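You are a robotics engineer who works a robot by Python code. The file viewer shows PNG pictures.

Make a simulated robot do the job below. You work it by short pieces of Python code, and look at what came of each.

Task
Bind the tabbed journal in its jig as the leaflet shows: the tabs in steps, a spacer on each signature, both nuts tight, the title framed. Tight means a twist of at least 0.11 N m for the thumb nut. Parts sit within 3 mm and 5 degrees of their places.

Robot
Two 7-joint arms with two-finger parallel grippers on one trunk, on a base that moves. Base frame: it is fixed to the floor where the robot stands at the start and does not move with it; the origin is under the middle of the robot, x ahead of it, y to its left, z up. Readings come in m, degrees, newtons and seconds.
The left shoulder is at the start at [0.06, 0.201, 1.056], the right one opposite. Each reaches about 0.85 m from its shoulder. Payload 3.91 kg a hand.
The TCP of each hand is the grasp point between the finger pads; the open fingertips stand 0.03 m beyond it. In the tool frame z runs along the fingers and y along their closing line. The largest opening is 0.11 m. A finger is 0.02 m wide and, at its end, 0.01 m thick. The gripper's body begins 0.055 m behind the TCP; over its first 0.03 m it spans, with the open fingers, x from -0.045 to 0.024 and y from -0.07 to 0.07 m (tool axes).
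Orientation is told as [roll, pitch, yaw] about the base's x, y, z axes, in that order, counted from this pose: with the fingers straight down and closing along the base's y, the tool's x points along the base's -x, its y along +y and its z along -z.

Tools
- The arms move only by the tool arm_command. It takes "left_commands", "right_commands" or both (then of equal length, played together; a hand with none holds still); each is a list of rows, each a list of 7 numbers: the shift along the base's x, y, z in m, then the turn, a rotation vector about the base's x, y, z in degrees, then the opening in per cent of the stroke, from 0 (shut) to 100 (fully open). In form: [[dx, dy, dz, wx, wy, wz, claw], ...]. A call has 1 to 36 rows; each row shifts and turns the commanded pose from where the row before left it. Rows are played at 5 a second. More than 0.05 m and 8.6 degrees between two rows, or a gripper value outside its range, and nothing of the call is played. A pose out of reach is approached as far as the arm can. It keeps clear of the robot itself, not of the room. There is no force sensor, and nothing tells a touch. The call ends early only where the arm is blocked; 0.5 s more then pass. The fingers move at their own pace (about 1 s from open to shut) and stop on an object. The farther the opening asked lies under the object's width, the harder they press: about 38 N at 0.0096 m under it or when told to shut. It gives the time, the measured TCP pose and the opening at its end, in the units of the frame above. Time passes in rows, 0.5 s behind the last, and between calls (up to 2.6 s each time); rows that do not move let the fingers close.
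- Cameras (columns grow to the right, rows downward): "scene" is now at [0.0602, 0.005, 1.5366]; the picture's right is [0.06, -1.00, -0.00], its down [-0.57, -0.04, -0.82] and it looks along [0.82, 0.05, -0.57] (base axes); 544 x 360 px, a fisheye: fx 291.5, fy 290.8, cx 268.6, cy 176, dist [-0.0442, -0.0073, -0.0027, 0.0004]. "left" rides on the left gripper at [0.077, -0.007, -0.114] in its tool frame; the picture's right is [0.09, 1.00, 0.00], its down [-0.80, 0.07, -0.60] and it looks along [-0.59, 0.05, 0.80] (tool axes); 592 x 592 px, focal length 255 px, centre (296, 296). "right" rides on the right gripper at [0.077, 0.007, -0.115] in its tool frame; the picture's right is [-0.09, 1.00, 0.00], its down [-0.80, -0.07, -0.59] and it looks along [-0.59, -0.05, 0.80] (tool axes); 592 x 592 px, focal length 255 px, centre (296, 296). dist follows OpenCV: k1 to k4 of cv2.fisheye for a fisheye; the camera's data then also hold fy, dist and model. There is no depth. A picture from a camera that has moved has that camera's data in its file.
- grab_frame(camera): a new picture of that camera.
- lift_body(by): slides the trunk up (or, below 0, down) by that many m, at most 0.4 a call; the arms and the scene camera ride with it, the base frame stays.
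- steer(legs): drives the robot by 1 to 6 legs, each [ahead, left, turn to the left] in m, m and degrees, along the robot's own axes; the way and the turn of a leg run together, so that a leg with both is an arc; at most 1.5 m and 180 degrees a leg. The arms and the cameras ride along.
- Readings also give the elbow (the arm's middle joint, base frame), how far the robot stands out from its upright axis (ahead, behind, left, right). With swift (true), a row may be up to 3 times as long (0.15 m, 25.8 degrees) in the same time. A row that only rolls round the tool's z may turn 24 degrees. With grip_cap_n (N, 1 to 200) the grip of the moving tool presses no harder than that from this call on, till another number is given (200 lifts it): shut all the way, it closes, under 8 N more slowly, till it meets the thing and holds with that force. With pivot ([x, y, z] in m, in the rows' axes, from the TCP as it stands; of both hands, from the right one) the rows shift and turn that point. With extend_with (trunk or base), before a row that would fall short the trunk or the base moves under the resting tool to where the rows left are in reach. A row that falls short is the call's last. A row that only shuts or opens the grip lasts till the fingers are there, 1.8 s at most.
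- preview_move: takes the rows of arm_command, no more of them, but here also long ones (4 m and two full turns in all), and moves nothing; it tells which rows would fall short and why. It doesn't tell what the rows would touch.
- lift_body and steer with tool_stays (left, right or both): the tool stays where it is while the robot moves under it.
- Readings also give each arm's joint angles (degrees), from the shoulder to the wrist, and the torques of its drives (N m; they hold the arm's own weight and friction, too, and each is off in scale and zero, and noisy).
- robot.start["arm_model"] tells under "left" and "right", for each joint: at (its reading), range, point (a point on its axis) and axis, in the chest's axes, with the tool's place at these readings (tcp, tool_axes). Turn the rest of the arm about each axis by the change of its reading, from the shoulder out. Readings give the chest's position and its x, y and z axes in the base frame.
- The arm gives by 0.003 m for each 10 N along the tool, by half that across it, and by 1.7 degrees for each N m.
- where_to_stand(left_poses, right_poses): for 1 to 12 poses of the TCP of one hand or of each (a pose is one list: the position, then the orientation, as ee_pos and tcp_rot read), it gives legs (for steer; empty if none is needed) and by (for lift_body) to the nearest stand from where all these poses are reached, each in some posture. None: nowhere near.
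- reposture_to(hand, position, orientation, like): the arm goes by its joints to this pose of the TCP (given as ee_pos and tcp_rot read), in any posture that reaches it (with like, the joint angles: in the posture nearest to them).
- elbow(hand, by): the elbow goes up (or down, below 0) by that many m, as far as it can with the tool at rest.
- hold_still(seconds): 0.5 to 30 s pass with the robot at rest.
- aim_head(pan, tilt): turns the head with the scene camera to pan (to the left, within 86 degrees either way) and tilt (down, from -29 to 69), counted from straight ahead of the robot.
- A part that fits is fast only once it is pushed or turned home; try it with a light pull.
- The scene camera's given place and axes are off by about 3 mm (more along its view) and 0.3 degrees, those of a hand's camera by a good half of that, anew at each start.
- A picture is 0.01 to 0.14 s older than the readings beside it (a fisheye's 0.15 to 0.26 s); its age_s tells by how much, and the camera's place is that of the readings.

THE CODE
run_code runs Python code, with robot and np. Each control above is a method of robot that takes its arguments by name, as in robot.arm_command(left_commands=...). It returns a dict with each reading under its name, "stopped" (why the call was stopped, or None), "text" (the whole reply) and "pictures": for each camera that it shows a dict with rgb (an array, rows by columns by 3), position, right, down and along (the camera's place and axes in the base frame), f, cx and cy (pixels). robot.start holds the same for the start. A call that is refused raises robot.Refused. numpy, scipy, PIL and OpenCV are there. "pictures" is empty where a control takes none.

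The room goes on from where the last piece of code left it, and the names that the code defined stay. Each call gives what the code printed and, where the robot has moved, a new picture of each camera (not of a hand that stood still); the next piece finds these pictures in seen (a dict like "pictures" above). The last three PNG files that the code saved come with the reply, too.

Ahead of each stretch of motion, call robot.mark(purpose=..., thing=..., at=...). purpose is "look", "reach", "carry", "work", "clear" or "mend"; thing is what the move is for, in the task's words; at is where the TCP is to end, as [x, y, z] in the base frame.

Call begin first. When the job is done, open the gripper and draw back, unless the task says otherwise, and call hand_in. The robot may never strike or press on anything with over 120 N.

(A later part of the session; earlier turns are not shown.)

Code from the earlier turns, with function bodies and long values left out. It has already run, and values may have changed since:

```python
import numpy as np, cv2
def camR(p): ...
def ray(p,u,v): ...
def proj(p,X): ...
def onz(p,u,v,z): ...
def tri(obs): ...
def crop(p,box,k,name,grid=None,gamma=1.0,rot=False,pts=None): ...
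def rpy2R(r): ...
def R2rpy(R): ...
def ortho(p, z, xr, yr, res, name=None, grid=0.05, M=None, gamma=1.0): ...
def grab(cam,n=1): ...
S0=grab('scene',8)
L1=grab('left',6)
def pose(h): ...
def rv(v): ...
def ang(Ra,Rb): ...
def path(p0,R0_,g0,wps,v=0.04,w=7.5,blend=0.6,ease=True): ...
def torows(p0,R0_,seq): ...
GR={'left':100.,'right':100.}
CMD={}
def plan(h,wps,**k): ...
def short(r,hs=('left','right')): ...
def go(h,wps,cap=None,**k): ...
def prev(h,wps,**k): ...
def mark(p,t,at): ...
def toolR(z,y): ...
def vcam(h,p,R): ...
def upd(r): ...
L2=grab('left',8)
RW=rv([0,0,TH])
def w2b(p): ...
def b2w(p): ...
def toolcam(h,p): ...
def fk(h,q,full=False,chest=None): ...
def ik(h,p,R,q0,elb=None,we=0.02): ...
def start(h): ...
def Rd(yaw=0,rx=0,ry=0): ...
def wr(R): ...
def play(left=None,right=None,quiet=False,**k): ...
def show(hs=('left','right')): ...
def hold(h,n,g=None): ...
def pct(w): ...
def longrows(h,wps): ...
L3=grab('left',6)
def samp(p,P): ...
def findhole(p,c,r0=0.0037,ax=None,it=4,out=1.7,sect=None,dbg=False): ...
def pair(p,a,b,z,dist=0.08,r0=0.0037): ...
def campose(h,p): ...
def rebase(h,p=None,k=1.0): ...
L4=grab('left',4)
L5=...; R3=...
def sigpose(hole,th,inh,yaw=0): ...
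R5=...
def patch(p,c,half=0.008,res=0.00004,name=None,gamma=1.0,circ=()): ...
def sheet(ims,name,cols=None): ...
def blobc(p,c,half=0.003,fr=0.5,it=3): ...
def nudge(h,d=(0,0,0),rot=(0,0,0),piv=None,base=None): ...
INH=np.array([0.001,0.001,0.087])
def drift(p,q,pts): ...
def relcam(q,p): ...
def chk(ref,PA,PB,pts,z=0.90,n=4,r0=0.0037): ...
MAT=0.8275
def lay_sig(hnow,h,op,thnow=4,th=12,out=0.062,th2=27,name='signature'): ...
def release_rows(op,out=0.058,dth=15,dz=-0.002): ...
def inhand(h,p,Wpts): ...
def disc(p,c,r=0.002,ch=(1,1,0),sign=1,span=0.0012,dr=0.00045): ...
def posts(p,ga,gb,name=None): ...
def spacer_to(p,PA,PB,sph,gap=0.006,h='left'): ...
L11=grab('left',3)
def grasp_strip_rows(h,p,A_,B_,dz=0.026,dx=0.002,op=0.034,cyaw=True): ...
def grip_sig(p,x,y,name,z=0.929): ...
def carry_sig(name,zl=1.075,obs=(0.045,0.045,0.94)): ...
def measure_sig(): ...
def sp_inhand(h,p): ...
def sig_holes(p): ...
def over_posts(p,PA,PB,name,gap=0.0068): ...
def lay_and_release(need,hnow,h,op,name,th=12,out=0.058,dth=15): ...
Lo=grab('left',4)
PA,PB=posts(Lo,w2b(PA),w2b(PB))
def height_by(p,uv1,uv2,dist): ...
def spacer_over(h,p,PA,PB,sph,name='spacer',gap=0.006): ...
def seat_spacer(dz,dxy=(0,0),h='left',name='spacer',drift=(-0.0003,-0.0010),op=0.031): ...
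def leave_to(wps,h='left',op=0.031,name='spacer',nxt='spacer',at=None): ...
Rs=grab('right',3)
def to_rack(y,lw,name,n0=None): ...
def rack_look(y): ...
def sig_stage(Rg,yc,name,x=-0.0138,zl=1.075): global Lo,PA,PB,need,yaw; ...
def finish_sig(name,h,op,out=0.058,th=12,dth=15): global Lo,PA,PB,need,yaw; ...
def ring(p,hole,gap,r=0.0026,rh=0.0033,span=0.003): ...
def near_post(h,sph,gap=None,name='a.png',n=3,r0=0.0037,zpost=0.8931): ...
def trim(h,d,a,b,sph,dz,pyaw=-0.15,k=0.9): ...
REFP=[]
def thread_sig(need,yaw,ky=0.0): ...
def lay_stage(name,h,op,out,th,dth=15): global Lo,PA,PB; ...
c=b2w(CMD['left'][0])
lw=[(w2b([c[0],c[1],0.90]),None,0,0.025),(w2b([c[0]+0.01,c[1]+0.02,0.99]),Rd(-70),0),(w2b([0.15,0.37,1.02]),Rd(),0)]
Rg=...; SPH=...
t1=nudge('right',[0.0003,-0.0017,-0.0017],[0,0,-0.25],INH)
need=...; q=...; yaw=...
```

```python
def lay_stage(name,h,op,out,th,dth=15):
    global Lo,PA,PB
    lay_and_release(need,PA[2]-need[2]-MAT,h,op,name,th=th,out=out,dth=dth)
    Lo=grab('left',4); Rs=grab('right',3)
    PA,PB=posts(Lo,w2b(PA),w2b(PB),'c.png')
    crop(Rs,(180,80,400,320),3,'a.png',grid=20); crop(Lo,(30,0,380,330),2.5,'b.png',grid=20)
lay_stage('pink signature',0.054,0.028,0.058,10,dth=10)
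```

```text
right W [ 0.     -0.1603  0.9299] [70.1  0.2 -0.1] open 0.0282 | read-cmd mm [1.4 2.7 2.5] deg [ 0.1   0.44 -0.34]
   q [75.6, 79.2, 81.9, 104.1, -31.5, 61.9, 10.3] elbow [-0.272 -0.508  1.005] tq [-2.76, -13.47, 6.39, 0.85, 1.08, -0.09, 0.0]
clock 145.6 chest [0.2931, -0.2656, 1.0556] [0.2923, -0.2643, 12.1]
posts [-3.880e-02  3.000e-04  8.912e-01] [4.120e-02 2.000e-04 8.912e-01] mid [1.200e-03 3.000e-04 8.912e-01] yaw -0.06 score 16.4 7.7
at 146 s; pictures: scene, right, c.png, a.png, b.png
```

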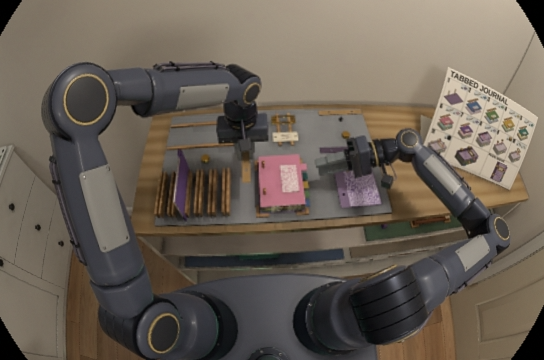

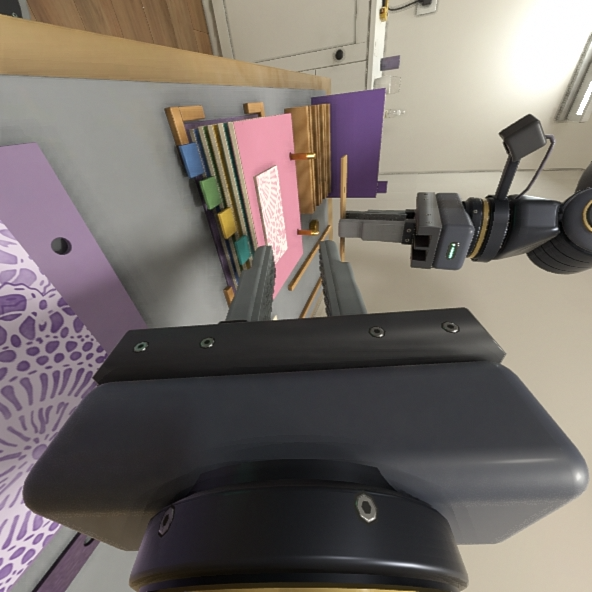

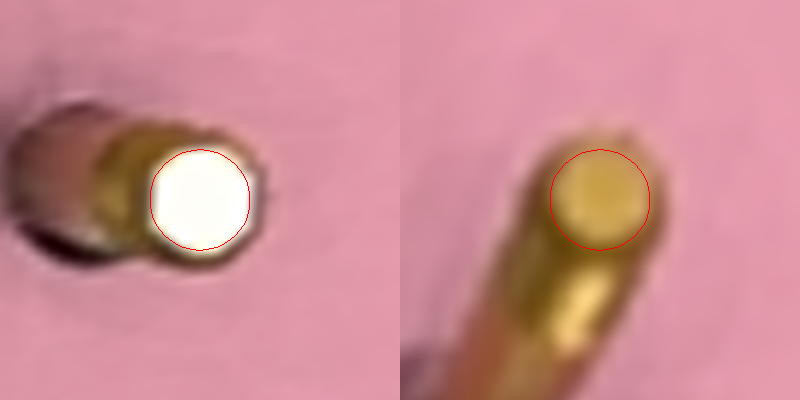

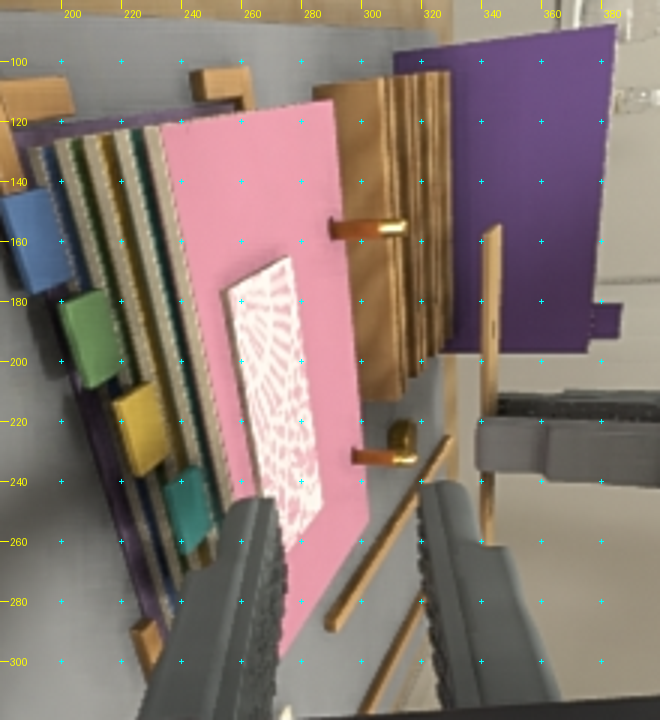

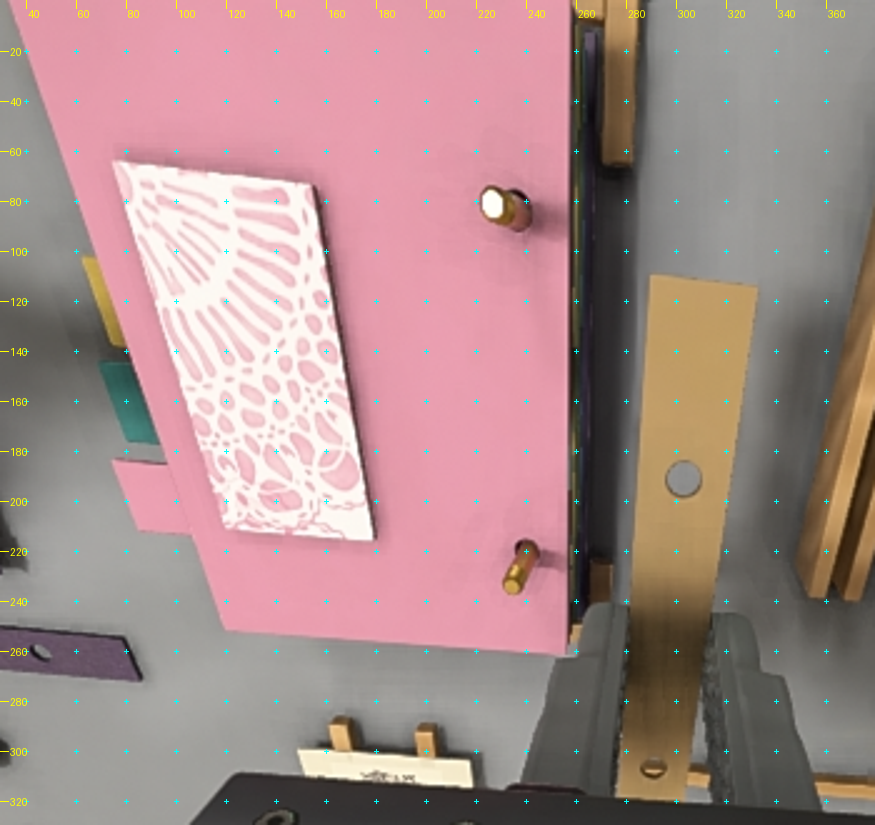

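```python
zp=0.8941+Lo['position'][2]-q['position'][2]; print('post z',zp,'pocket z',height_by(Lo,(155,73.5),(179,215.8),0.08))
C=b2w(Lo['position']); k=(zp-C[2])/(PA[2]-C[2]); PA=C+(PA-C)*k; PB=PA+[0.08,-0.0002,0]; print(PA)
spacer_over('left',Lo,PA,PB,SPH,gap=0.006)
d,a,b,p=near_post('left',SPH)
```

```text
post z 0.8916000000000002 pocket z 0.8686263911812104
[-3.87652905e-02  4.31308942e-04  8.91600000e-01]
left W [8.000e-04 2.200e-03 9.273e-01] [ 0.2  0.3 -0.2] open 0.019 | read-cmd mm [-1.1 -0.6  1.8] deg [ 0.2   0.3  -0.06]
   q [-24.1, 45.5, 12.2, 96.5, -31.4, 55.0, 54.4] elbow [-0.149  0.213  1.315] tq [-5.3, -12.67, 4.21, -3.81, -0.11, 0.16, -0.04]
clock 147.3 chest [0.2931, -0.2658, 1.0556] [0.2923, -0.2643, 12.1]
holes [-0.0404  0.0034  0.8983] [0.0396 0.0028 0.8983] mid [-4.000e-04  3.100e-03  8.983e-01] yaw -0.44 dia 7.45 7.40 res 0.05 0.09
post-hole mm [ 1.44 -1.93 -5.21] score 34.7 tcp [7.000e-04 3.300e-03 9.267e-01] [ 0.18  0.28 -0.28] in hand [[0.041, -0.0002, 0.0285], [-0.039, -0.0004, 0.0281]]
at 147 s; pictures: scene, left, a.png
```

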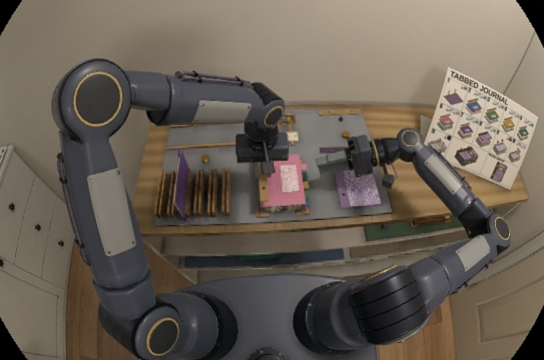

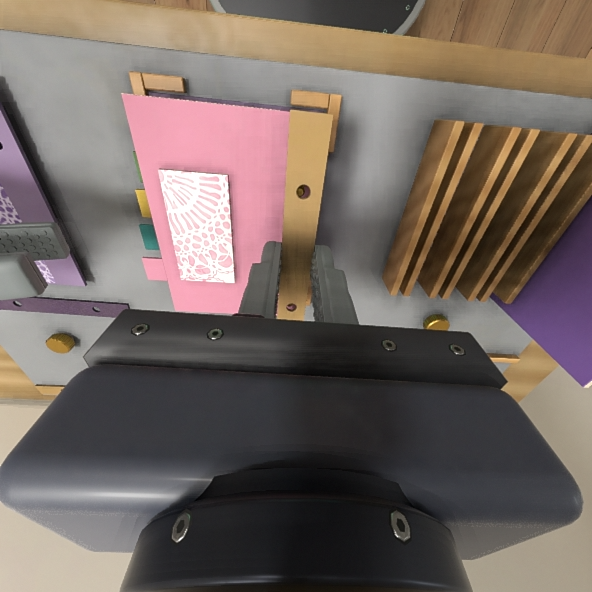

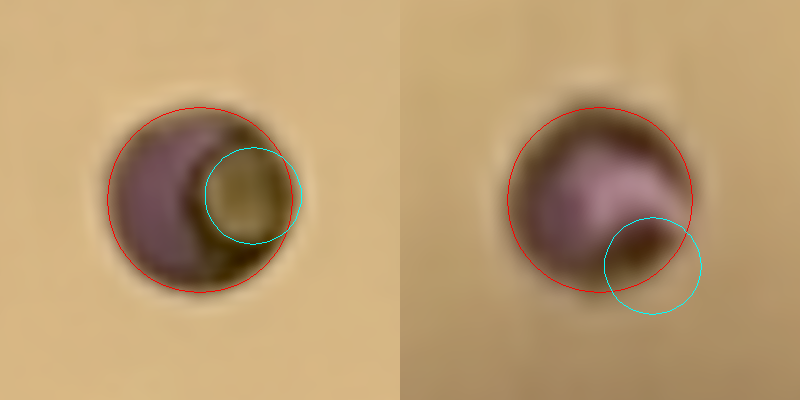

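```python
trim('left',d,a,b,SPH,-0.0008,k=0.75)
d,a,b,p=near_post('left',SPH)
if np.hypot(*d[:2])<0.0012:
    p=seat_spacer(0.9005-b2w(campose('left',p)[0])[2],(d[0]*0.7,d[1]*0.7-0.0002),drift=(0,-0.0003))
    crop(p,(250,160,350,330),3,'b.png',grid=10)
```

```text
holes [-0.0383 -0.0012  0.8988] [ 0.0417 -0.0009  0.8988] mid [ 0.0017 -0.001   0.8988] yaw 0.23 dia 7.68 7.57 res 0.10 0.07
post-hole mm [-0.15  1.13 -5.66] score 36.2 tcp [ 2.800e-03 -7.000e-04  9.273e-01] [0.17 0.27 0.4 ] in hand [[0.041, -0.0002, 0.0287], [-0.039, -0.0005, 0.0283]]
left W [2.80e-03 5.00e-04 9.01e-01] [0.1 0.6 0.2] open 0.019 | read-cmd mm [-0.  -1.3  3.1] deg [0.1  0.6  0.11]
   q [-24.0, 48.6, 10.9, 96.7, -32.3, 51.8, 55.4] elbow [-0.137  0.199  1.303] tq [-5.95, -12.12, 4.05, -1.97, -0.07, 0.17, 0.05]
clock 149.3 chest [0.2931, -0.2657, 1.0556] [0.2924, -0.2643, 12.1]
at 149 s; pictures: scene, left, a.png, b.png
```

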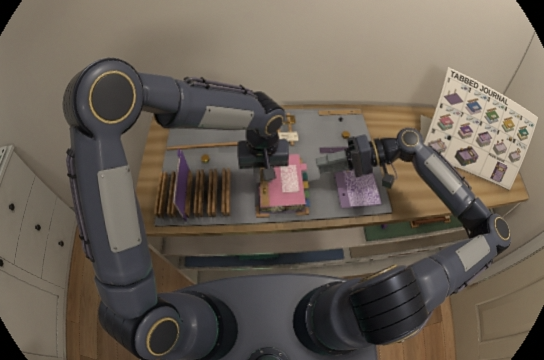

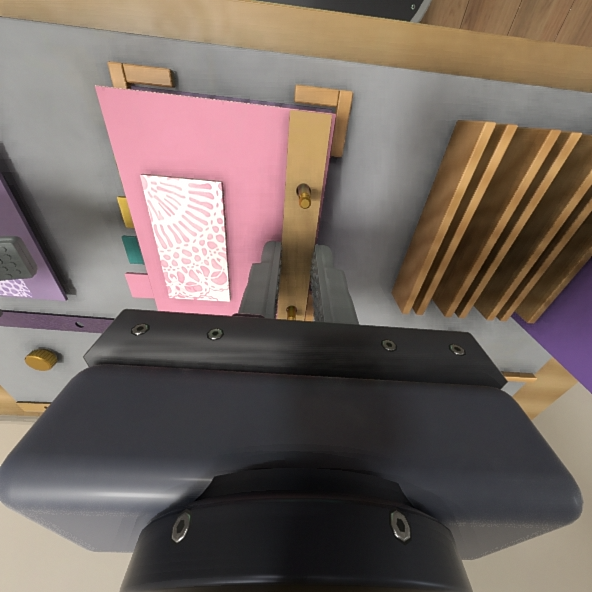

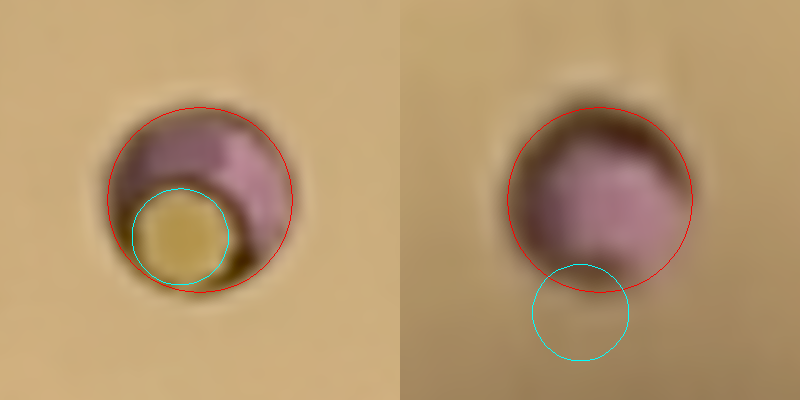

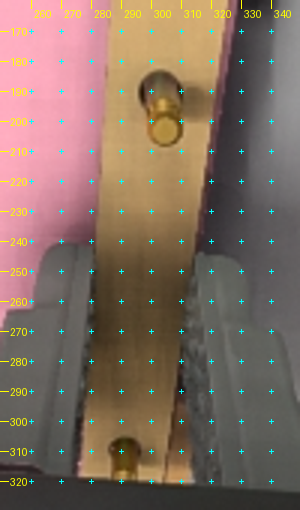

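```python
c=b2w(CMD['left'][0]); g=pct(0.032)
mark('clear','spacer',w2b([0.07,0.49,1.02])); play(left=hold('left',1,g),quiet=True)
lw=[(w2b([c[0],c[1],0.94]),None,g,0.025),(w2b([0.01,0.07,1.01]),Rd(),g),(w2b([0.07,0.49,1.02]),Rd(),g)]
if to_rack(0.2075,lw,'purple signature',n0=7):
    Rg,yc=rack_look(0.2075)
```

```text
24
every row is in reach
left W [0.0692 0.4872 1.0222] [0.  0.3 0.1] open 0.0316 | read-cmd mm [-0.8 -2.8  2.2] deg [-0.   0.3  0.1]
   q [25.1, 30.0, 3.9, 67.7, -21.4, 75.5, -18.5] elbow [-0.219  0.388  1.306] tq [-5.56, -14.79, 3.75, -4.75, -0.1, 0.23, 0.02]
right W [-0.015   0.2091  0.995 ] [-0.3  0.   0.2] open 0.0261 | read-cmd mm [-0.5  1.6 -0. ] deg [-0.3 -0.  -0.3]
   q [-25.6, 67.6, 49.8, 67.4, -55.3, 85.8, 78.0] elbow [-0.081 -0.099  1.224] tq [-4.36, -18.25, 5.07, -3.69, 0.1, 0.01, -0.01]
clock 156.2 chest [0.2932, -0.2632, 1.0562] [0.2923, -0.2643, 12.1]
edge y 0.2083 x -0.0960..0.0594 tcp [-0.0153  0.2084  0.994 ] [-0.2   0.04  0.28]
at 156 s; pictures: scene, right, left, a.png
```

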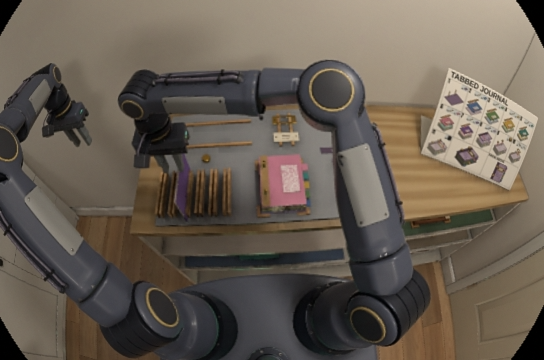

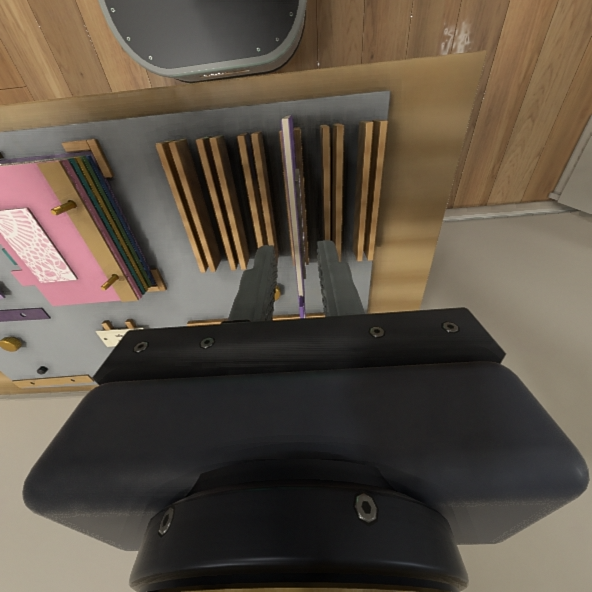

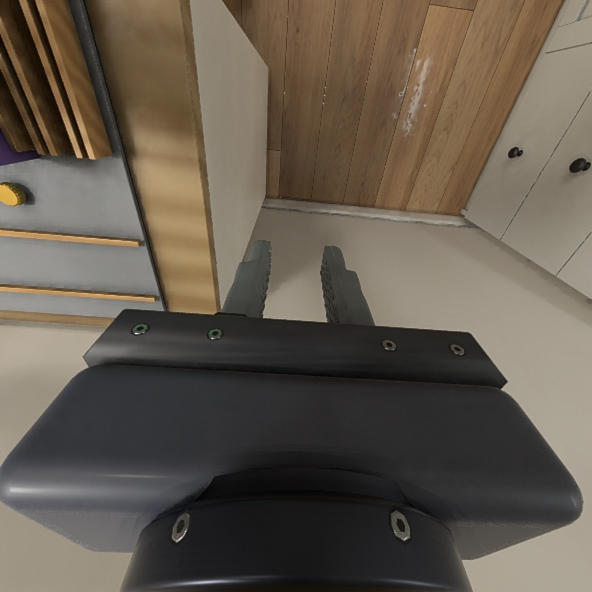

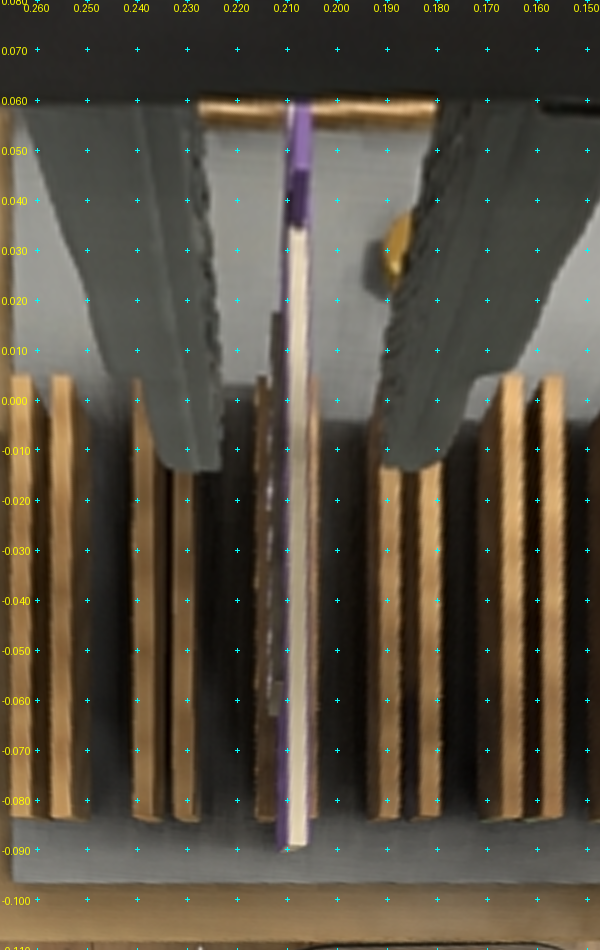

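```python
def carry_sig(name,zl=1.01,obs=(0.045,0.052,0.94)):
    pS,RS=sigpose([0,-0.023,0.905],4,INH); RS=RW@rv([0,-0.3,0])@RW.T@RS
    c=b2w(CMD['right'][0]); g=GR['left']
    rr=plan('right',[(w2b([c[0],c[1],0.975]),None,0,0.025),(w2b([c[0],c[1],zl]),None,0),(w2b([-0.007,0.04,1.025]),Rd(rx=28),0),(pS+[0,0,0.025],RS,0),(pS,RS,0,0.012)])
    lr=plan('left',[(w2b([0.06,0.11,1.0]),Rd(),g),(w2b([obs[0],obs[1],0.97]),Rd(),g),(w2b(obs),Rd(),g,0.025)])
    lr=hold('left',max(len(rr)+2-len(lr),6))+lr; rr=rr+[[0,0,0,0,0,0,0]]*(len(lr)-len(rr))
    pv=robot.preview_move(left_commands=lr,right_commands=rr); print(len(rr),pv['text'])
    if pv['text'].startswith('every'):
        mark('carry',name,pS); return play(left=lr,right=rr)
def over_posts(p,PA,PB,name,gap=0.0068):
    HA,HB=sig_holes(p); d=(PA+PB-HA-HB)/2+[0,-0.0008,gap]
    yaw=0.6*np.degrees(np.arctan2((PB-PA)[1],0.08)-np.arctan2((HB-HA)[1],0.08)); print('move',np.round(d*1000,1),round(yaw,2))
    assert abs(d[0])<0.008 and 0.012<d[1]<0.035 and abs(d[2])<0.01 and abs(yaw)<2
    t=nudge('right',d,[0,0,yaw],INH); t0=nudge('right',[d[0]*0.8,d[1]*0.8,d[2]*0.3],[0,0,yaw],INH)
    mark('carry',name,t[0]); return go('right',[(*t0,0),(*t,0,0.006)],v=0.012)
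sig_stage(Rg,0.208,'purple signature',x=-0.0143,zl=1.01)
```

```text
right W [-0.0155  0.2115  0.9313] [0.1 0.2 0.3] open 0.0071 | read-cmd mm [-1.6  2.9  1.3] deg [ 0.1  0.2 -0.2]
   q [-23.8, 72.0, 47.0, 71.4, -58.5, 78.5, 80.1] elbow [-0.068 -0.093  1.198] tq [-4.67, -18.43, 5.34, -3.48, 0.04, -0.03, -0.01]
clock 157.8 chest [0.2933, -0.263, 1.0551] [0.2923, -0.2643, 12.1]
21 every row is in reach
left W [0.0452 0.0499 0.9399] [0.1 0.3 0.1] open 0.0316 | read-cmd mm [ 0.2 -2.1 -0.1] deg [0.1 0.3 0.1]
   q [-18.7, 43.7, 9.9, 91.7, -29.5, 58.3, 44.4] elbow [-0.149  0.235  1.31 ] tq [-5.95, -13.55, 4.39, -3.55, -0.04, 0.2, 0.01]
right W [ 0.0024 -0.1074  0.9114] [86.   0.1  0. ] open 0.0069 | read-cmd mm [1.4 2.4 1.3] deg [-0.   0.4  0. ]
   q [74.7, 98.9, 83.6, 103.3, -35.5, 60.6, 9.0] elbow [-0.269 -0.467  0.895] tq [-3.04, -12.18, 6.0, 3.4, 1.19, -0.25, 0.01]
clock 163.2 chest [0.294, -0.2646, 1.0552] [0.2923, -0.2643, 12.1]
posts [-3.890e-02  3.000e-04  8.945e-01] [4.110e-02 1.000e-04 8.945e-01] mid [1.100e-03 2.000e-04 8.945e-01] yaw -0.09 score 16.7 13.1
holes [-0.0366 -0.0192  0.9054] [ 0.0434 -0.0191  0.9054] mid [ 0.0034 -0.0191  0.9054] yaw 0.05 dia 7.63 7.34 res 0.02 0.08
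move [-2.3 18.5 -4.1] -0.08
right W [-0.0012 -0.0886  0.9062] [86.1  0.1  0. ] open 0.0069 | read-cmd mm [0.2 2.8 0.3] deg [0.1  0.4  0.08]
   q [73.7, 99.6, 81.8, 104.8, -36.6, 57.4, 9.2] elbow [-0.261 -0.466  0.894] tq [-2.55, -11.51, 6.06, 3.65, 1.09, -0.25, 0.0]
clock 164.3 chest [0.2941, -0.2645, 1.0552] [0.2923, -0.2643, 12.1]
holes [-3.960e-02 -3.000e-04  9.008e-01] [ 4.040e-02 -2.000e-04  9.008e-01] mid [ 4.000e-04 -2.000e-04  9.008e-01] yaw 0.05 dia 7.51 7.32 res 0.07 0.10
need mm [ 0.74  0.44 -6.26] yaw -0.14
at 164 s; pictures: scene, right, left, b.png, a.png
```

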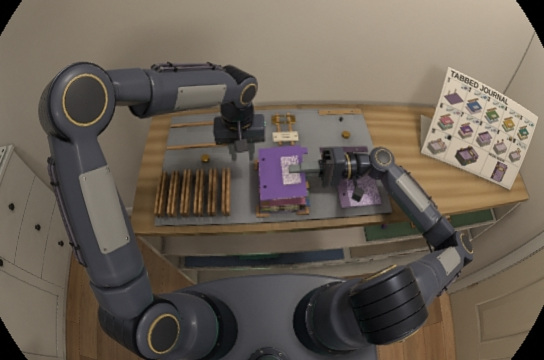

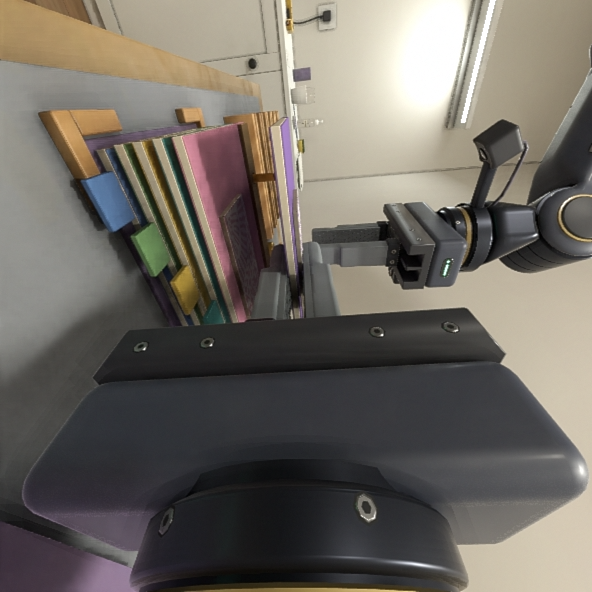

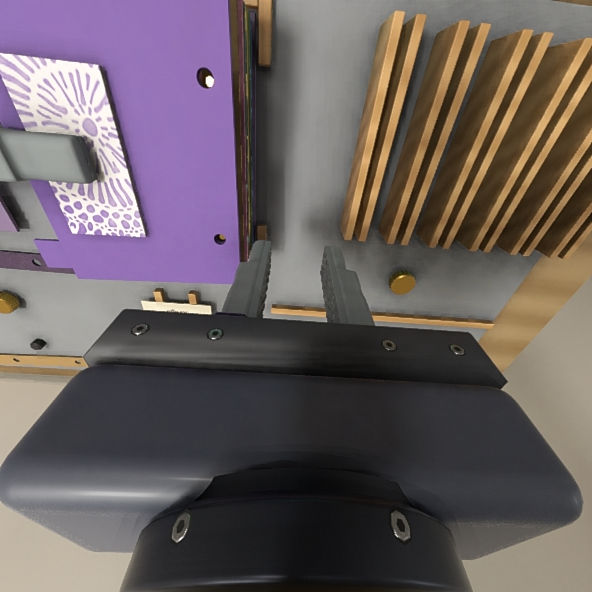

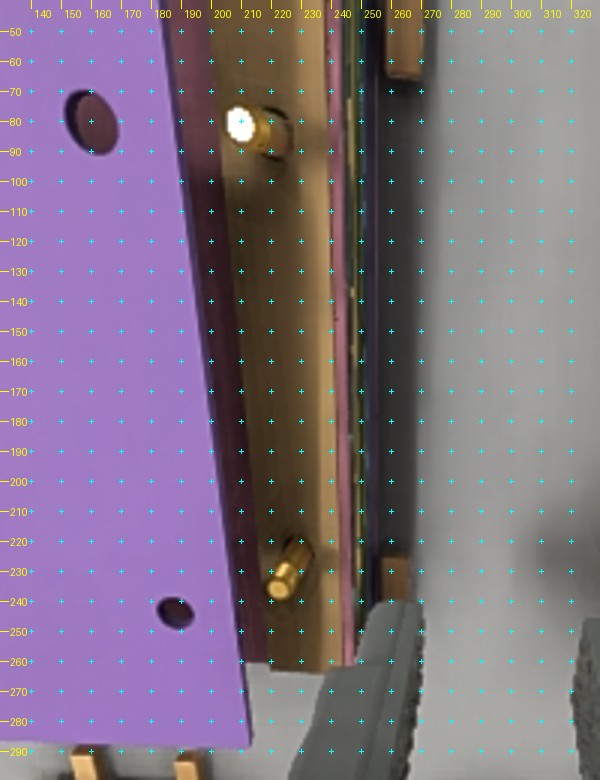

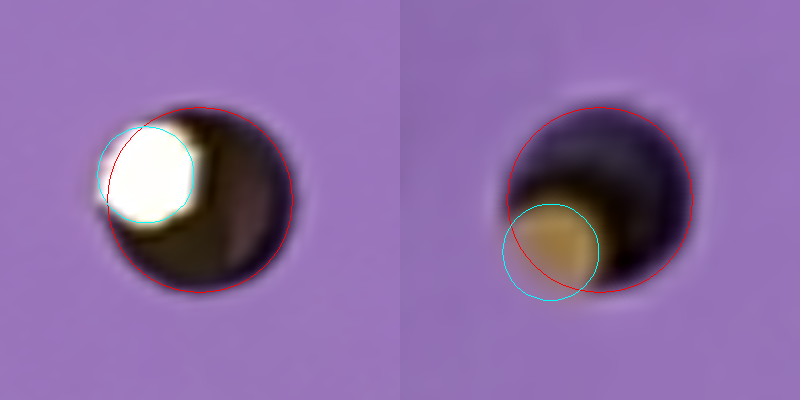

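```python
thread_sig(need,yaw,ky=0.0003); need,yaw,q=chk(Lo,PA,PB,REFP,z=0.89)
if 0.0012<need[2]<0.006 and np.hypot(*need[:2])<0.0015:
    lay_stage('purple signature',0.060,0.022,0.058,8,dth=8)
```

```text
right W [-0.0018 -0.0881  0.8971] [86.2  0.2  0. ] open 0.0069 | read-cmd mm [-0.9  2.8  1.4] deg [0.2  0.5  0.18]
   q [74.0, 101.3, 81.3, 103.9, -37.9, 58.2, 8.3] elbow [-0.264 -0.46   0.883] tq [-2.5, -11.48, 5.99, 3.34, 1.11, -0.07, 0.02]
clock 165.2 chest [0.2942, -0.2646, 1.0568] [0.2923, -0.2643, 12.1]
holes [-3.970e-02  6.000e-04  8.913e-01] [4.030e-02 6.000e-04 8.913e-01] mid [3.000e-04 6.000e-04 8.913e-01] yaw 0.01 dia 7.48 7.78 res 0.09 0.11
need mm [ 0.85 -0.39  3.21] yaw -0.10
right W [-0.0017 -0.1644  0.9311] [74.1  0.3 -0.2] open 0.0221 | read-cmd mm [-0.8  2.5  1.4] deg [ 0.1   0.63 -0.08]
   q [77.4, 86.7, 86.7, 103.2, -35.4, 66.0, 13.0] elbow [-0.283 -0.497  0.96 ] tq [-2.78, -13.28, 6.36, 1.49, 1.13, -0.13, 0.01]
clock 168.6 chest [0.2942, -0.2648, 1.0571] [0.2923, -0.2643, 12.1]
posts [-3.890e-02  1.000e-04  8.941e-01] [0.0411 0.     0.8941] mid [1.100e-03 1.000e-04 8.941e-01] yaw -0.09 score 16.8 12.1
at 169 s; pictures: scene, right, c.png, a.png, b.png
```

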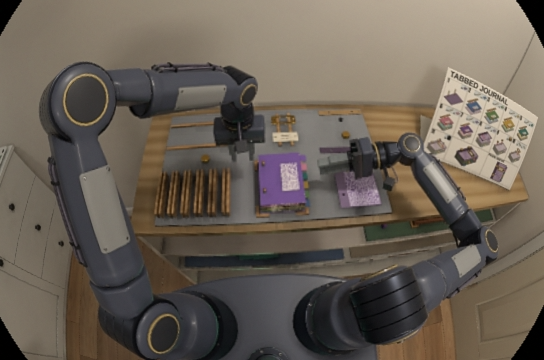

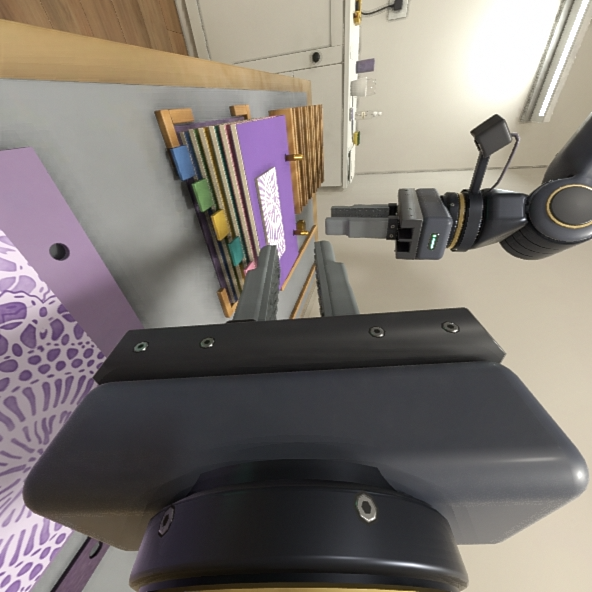

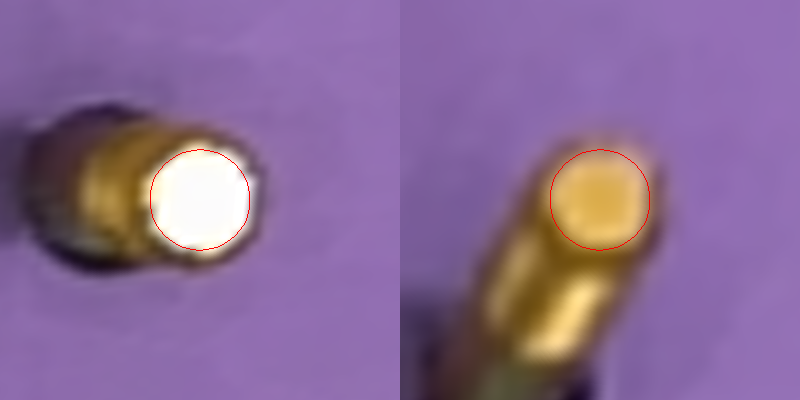

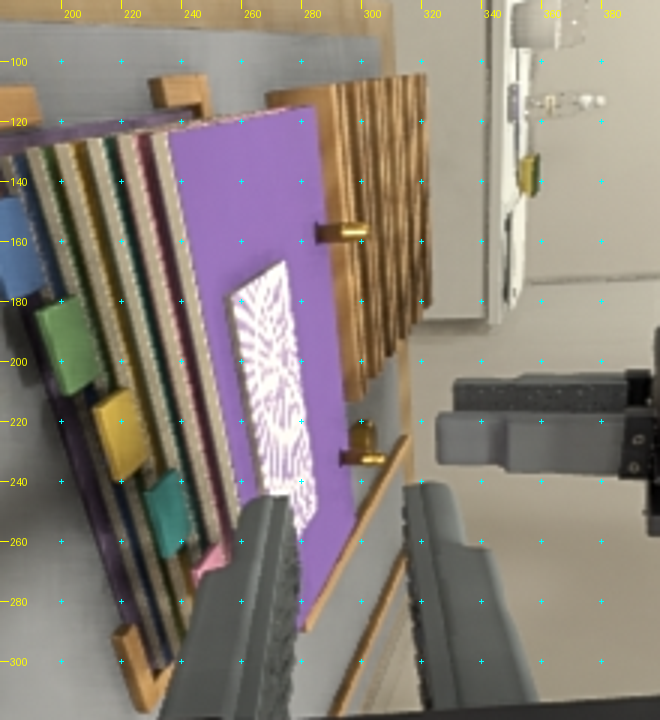

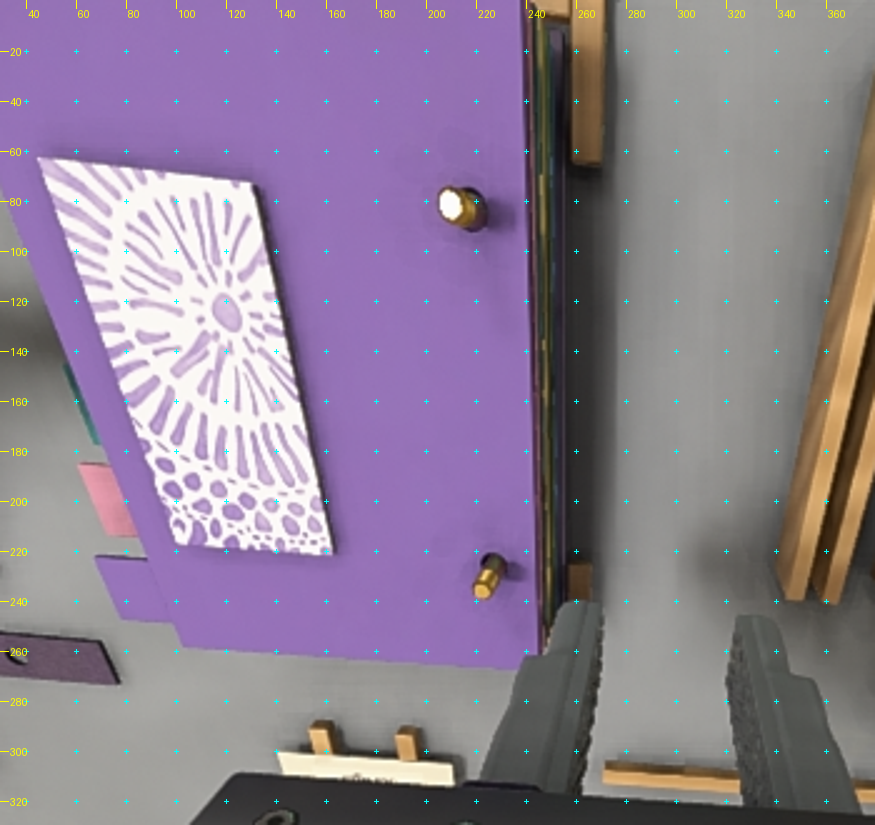

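```python
print('pocket z',height_by(Lo,(131,72.6),(162.5,221.5),0.08))
crop(L11,(470,170,592,250),9,'a.png',grid=10)
crop(L5,(300,170,520,260),6,'b.png',grid=10)
crop(R3,(0,290,150,420),8,'c.png',grid=10)
for p in (L11,L5,R3,L2): print(b2w(p['position']))
```

```text
pocket z 0.8787761534102684
[0.12289693 0.19778401 1.0129    ]
[0.02396728 0.44928139 1.1362    ]
[-0.0919666   0.17883373  1.1199    ]
[-0.07176099  0.12346097  1.1869    ]
at 169 s; pictures: a.png, b.png, c.png
```

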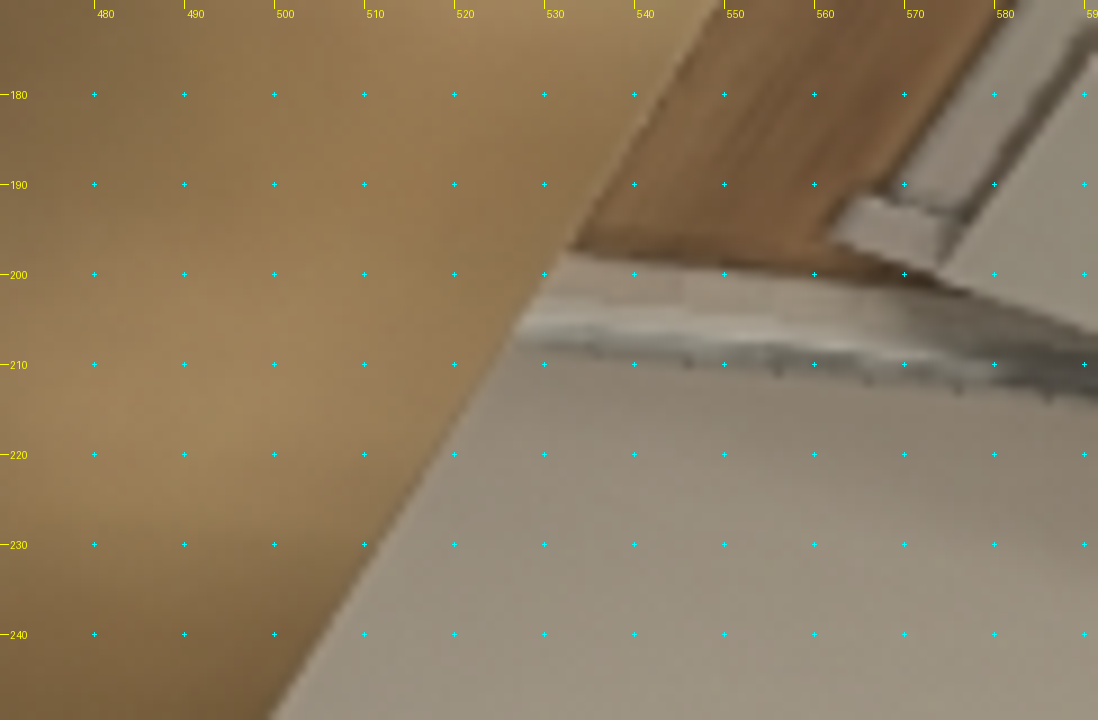

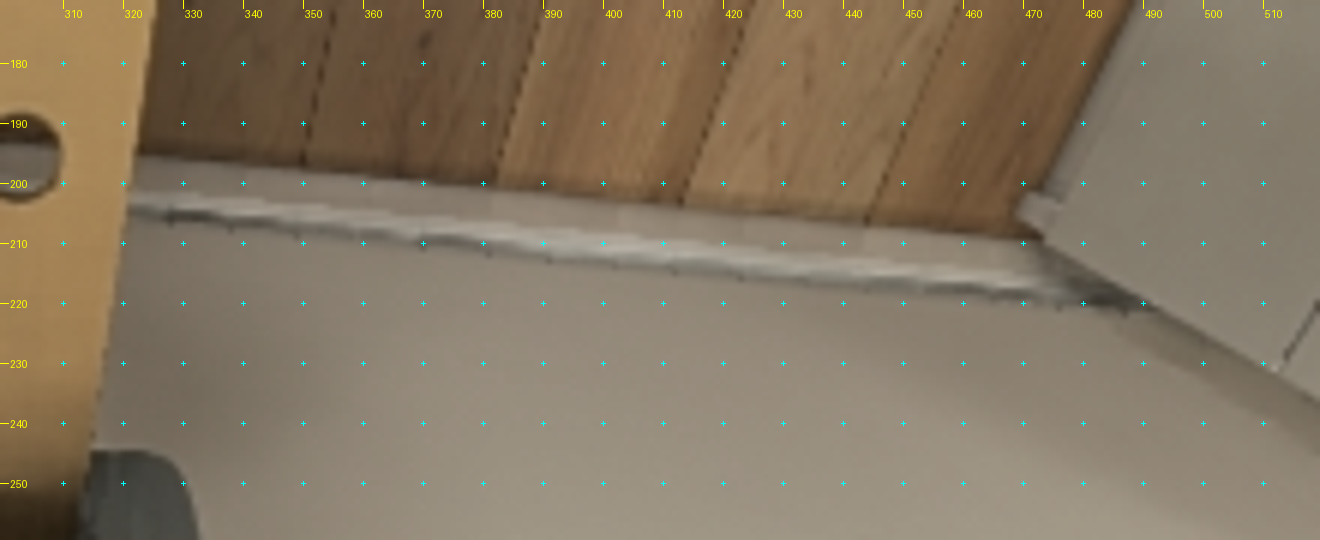

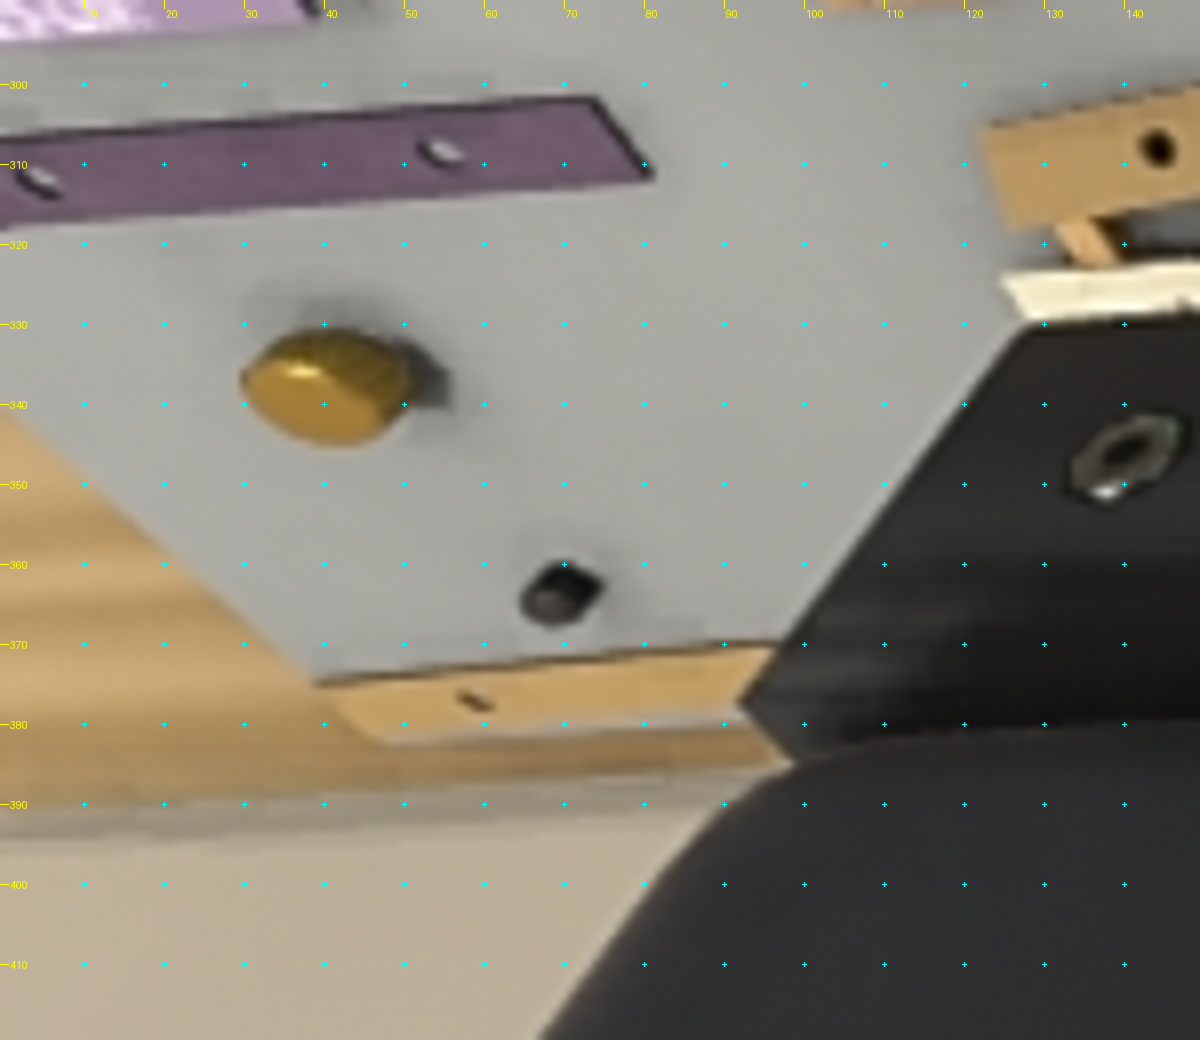

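```python
def xz(obs):
    A_=[];b_=[]
    for p,u,v in obs:
        d=ray(p,u+.5,v+.5)@RW; c=b2w(p['position']); n=np.array([d[2],-d[0]]); n/=np.linalg.norm(n); A_.append(n); b_.append(n@c[[0,2]])
    s_=np.linalg.lstsq(np.array(A_),np.array(b_),rcond=None)[0]; return s_,np.array(A_)@s_-b_
crop(S0,(90,275,240,315),8,'a.png',grid=10)
print('floor line',xz([(L11,550,199.3),(L5,400,202.3),(L2,480,231.3)]))
print('top line',xz([(L11,550,209.7),(L5,400,212.8),(L2,480,242.3)]))
print('top line+S0',xz([(L11,550,209.7),(L5,400,212.8),(L2,480,242.3),(S0,160,291.5)]))
for u,v in [(60,373),(60,381.7),(59,377.2),(70,380.7+0.6),(60,387.3),(60,391.5)]: print(u,v,b2w(onz(R3,u+.5,v+.5,0.8265)),b2w(onz(R3,u+.5,v+.5,0.821)))
for u,v in [(60,307.2),(60,317),(41,311),(87,313)]: print('L1',b2w(onz(L1,u+.5,v+.5,0.8295)))
print('bench back',b2w(onz(L3,60.5,315,0.825)))
crop(L3,(0,270,200,330),6,'b.png',grid=10)
crop(Rs if False else R5,(370,170,520,290),8,'c.png',grid=10,gamma=0.7)
```

```text
floor line (array([ 3.12876308e-01, -2.67662150e-05]), array([-0.00057061,  0.00115883, -0.0005906 ]))
top line (array([0.32407171, 0.11684338]), array([-0.0002062 ,  0.00040735, -0.00020206]))
top line+S0 (array([0.32283311, 0.12119634]), array([ 4.97850575e-05,  3.64428720e-04, -5.49810571e-04,  1.40375049e-04]))
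60 373 [ 0.2619941  -0.29379643  0.8265    ] [ 0.26862936 -0.30265623  0.821     ]
60 381.7 [ 0.28733415 -0.31110032  0.8265    ] [ 0.29444443 -0.32028449  0.821     ]
59 377.2 [ 0.27383748 -0.30388257  0.8265    ] [ 0.28069475 -0.31293144  0.821     ]
70 381.3 [ 0.28794791 -0.29121374  0.8265    ] [ 0.29506969 -0.30002513  0.821     ]
60 387.3 [ 0.30457476 -0.32287336  0.8265    ] [ 0.31200822 -0.33227823  0.821     ]
60 391.5 [ 0.31801894 -0.33205395  0.8265    ] [ 0.32570443 -0.34163092  0.821     ]
L1 [ 0.25986409 -0.26676965  0.8295    ]
L1 [ 0.28448171 -0.27705747  0.8295    ]
L1 [ 0.2729009  -0.30507951  0.8295    ]
L1 [ 0.26901563 -0.22360849  0.8295    ]
bench back [ 0.31526488 -0.15020663  0.825     ]
at 169 s; pictures: a.png, b.png, c.png
```

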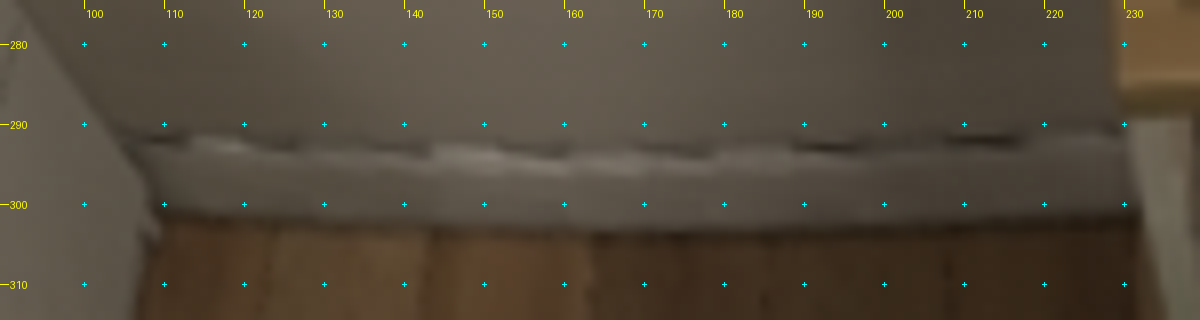

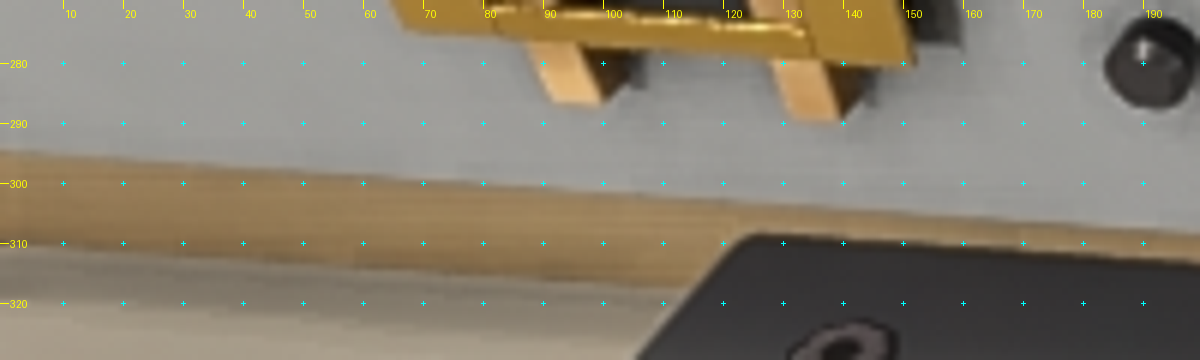

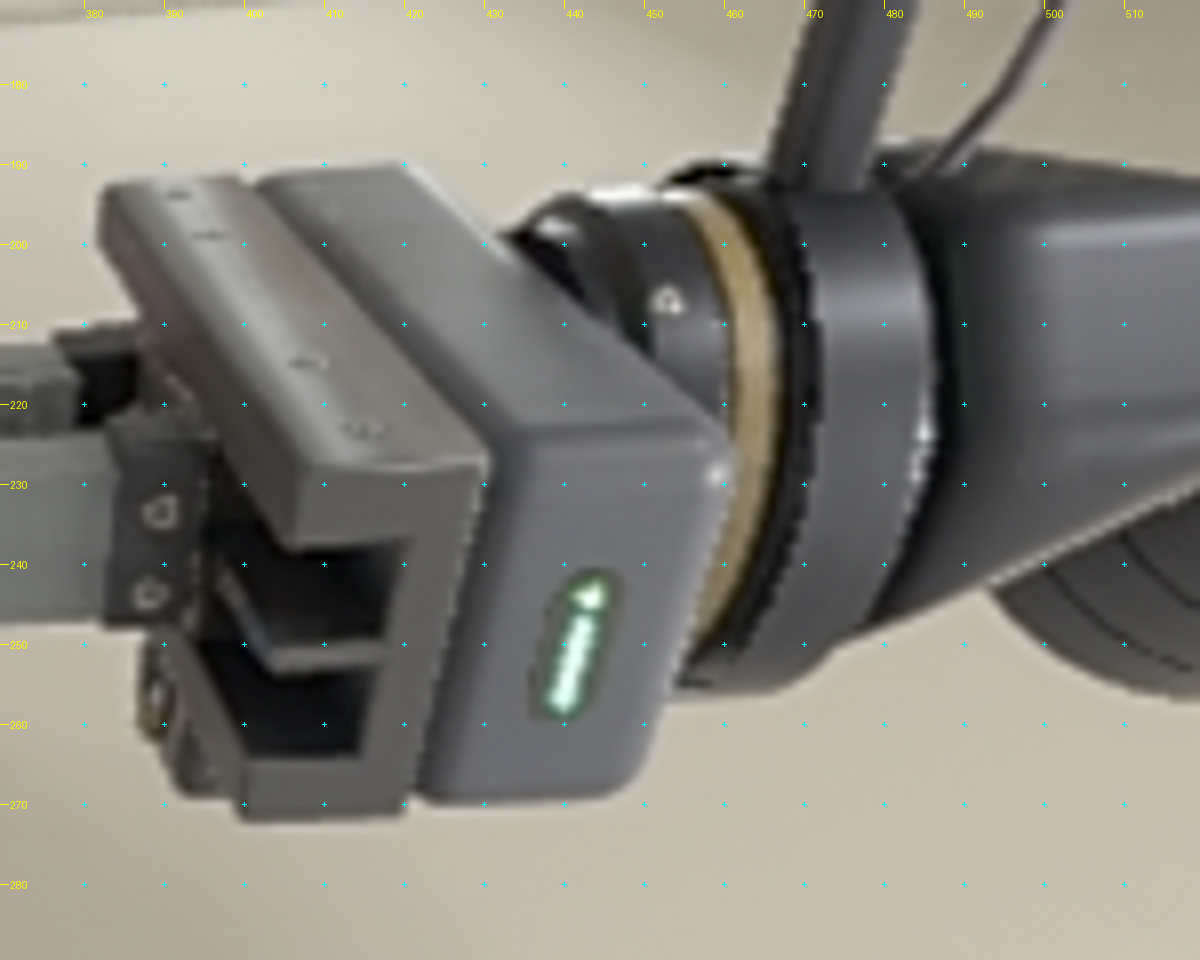

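```python
def onx(p,u,v,x):
    d=ray(p,u+.5,v+.5)@RW; c=b2w(p['position']); return c+d*(x-c[0])/d[0]
print('rail ends',onx(R5,407,228,0.0444-0.024),onx(R5,382.5,193,0.0444-0.024),onx(R5,433,224,0.0444-0.024),onx(R5,458,223,0.0444-0.024))
sheet([crop(L11,(190,0,280,90),6,None,grid=10),crop(L4,(445,25,535,115),6,None,grid=10)],'a.png')
nl,e=tri([(L11,230.5+.5,44+.5),(L4,497+.5,74.5+.5),(L3,436+.5,88+.5)]); print(b2w(nl),e)
g=pct(0.046)
wr_=[(w2b([0.06,-0.22,0.98]),Rd(-20,rx=40),g),(w2b([0.2,-0.275,0.95]),Rd(-80),g),(w2b([0.255,-0.278,0.905]),Rd(-87.3),g)]
prev('right',wr_+[(w2b([0.262,-0.278,0.857]),Rd(-87.3),g)])
```

```text
rail ends [ 0.0204     -0.01119325  0.99438477] [0.0204     0.09450673 0.99457946] [ 0.0204     -0.00604982  1.01723508] [ 0.0204     -0.00715851  1.03699999]
[0.10069708 0.16484526 0.84126052] [[-0.1, 0.9], [-0.3, -0.8], [0.6, -0.2]]
20 rows
every row is in reach
at 169 s; pictures: scene, a.png
```

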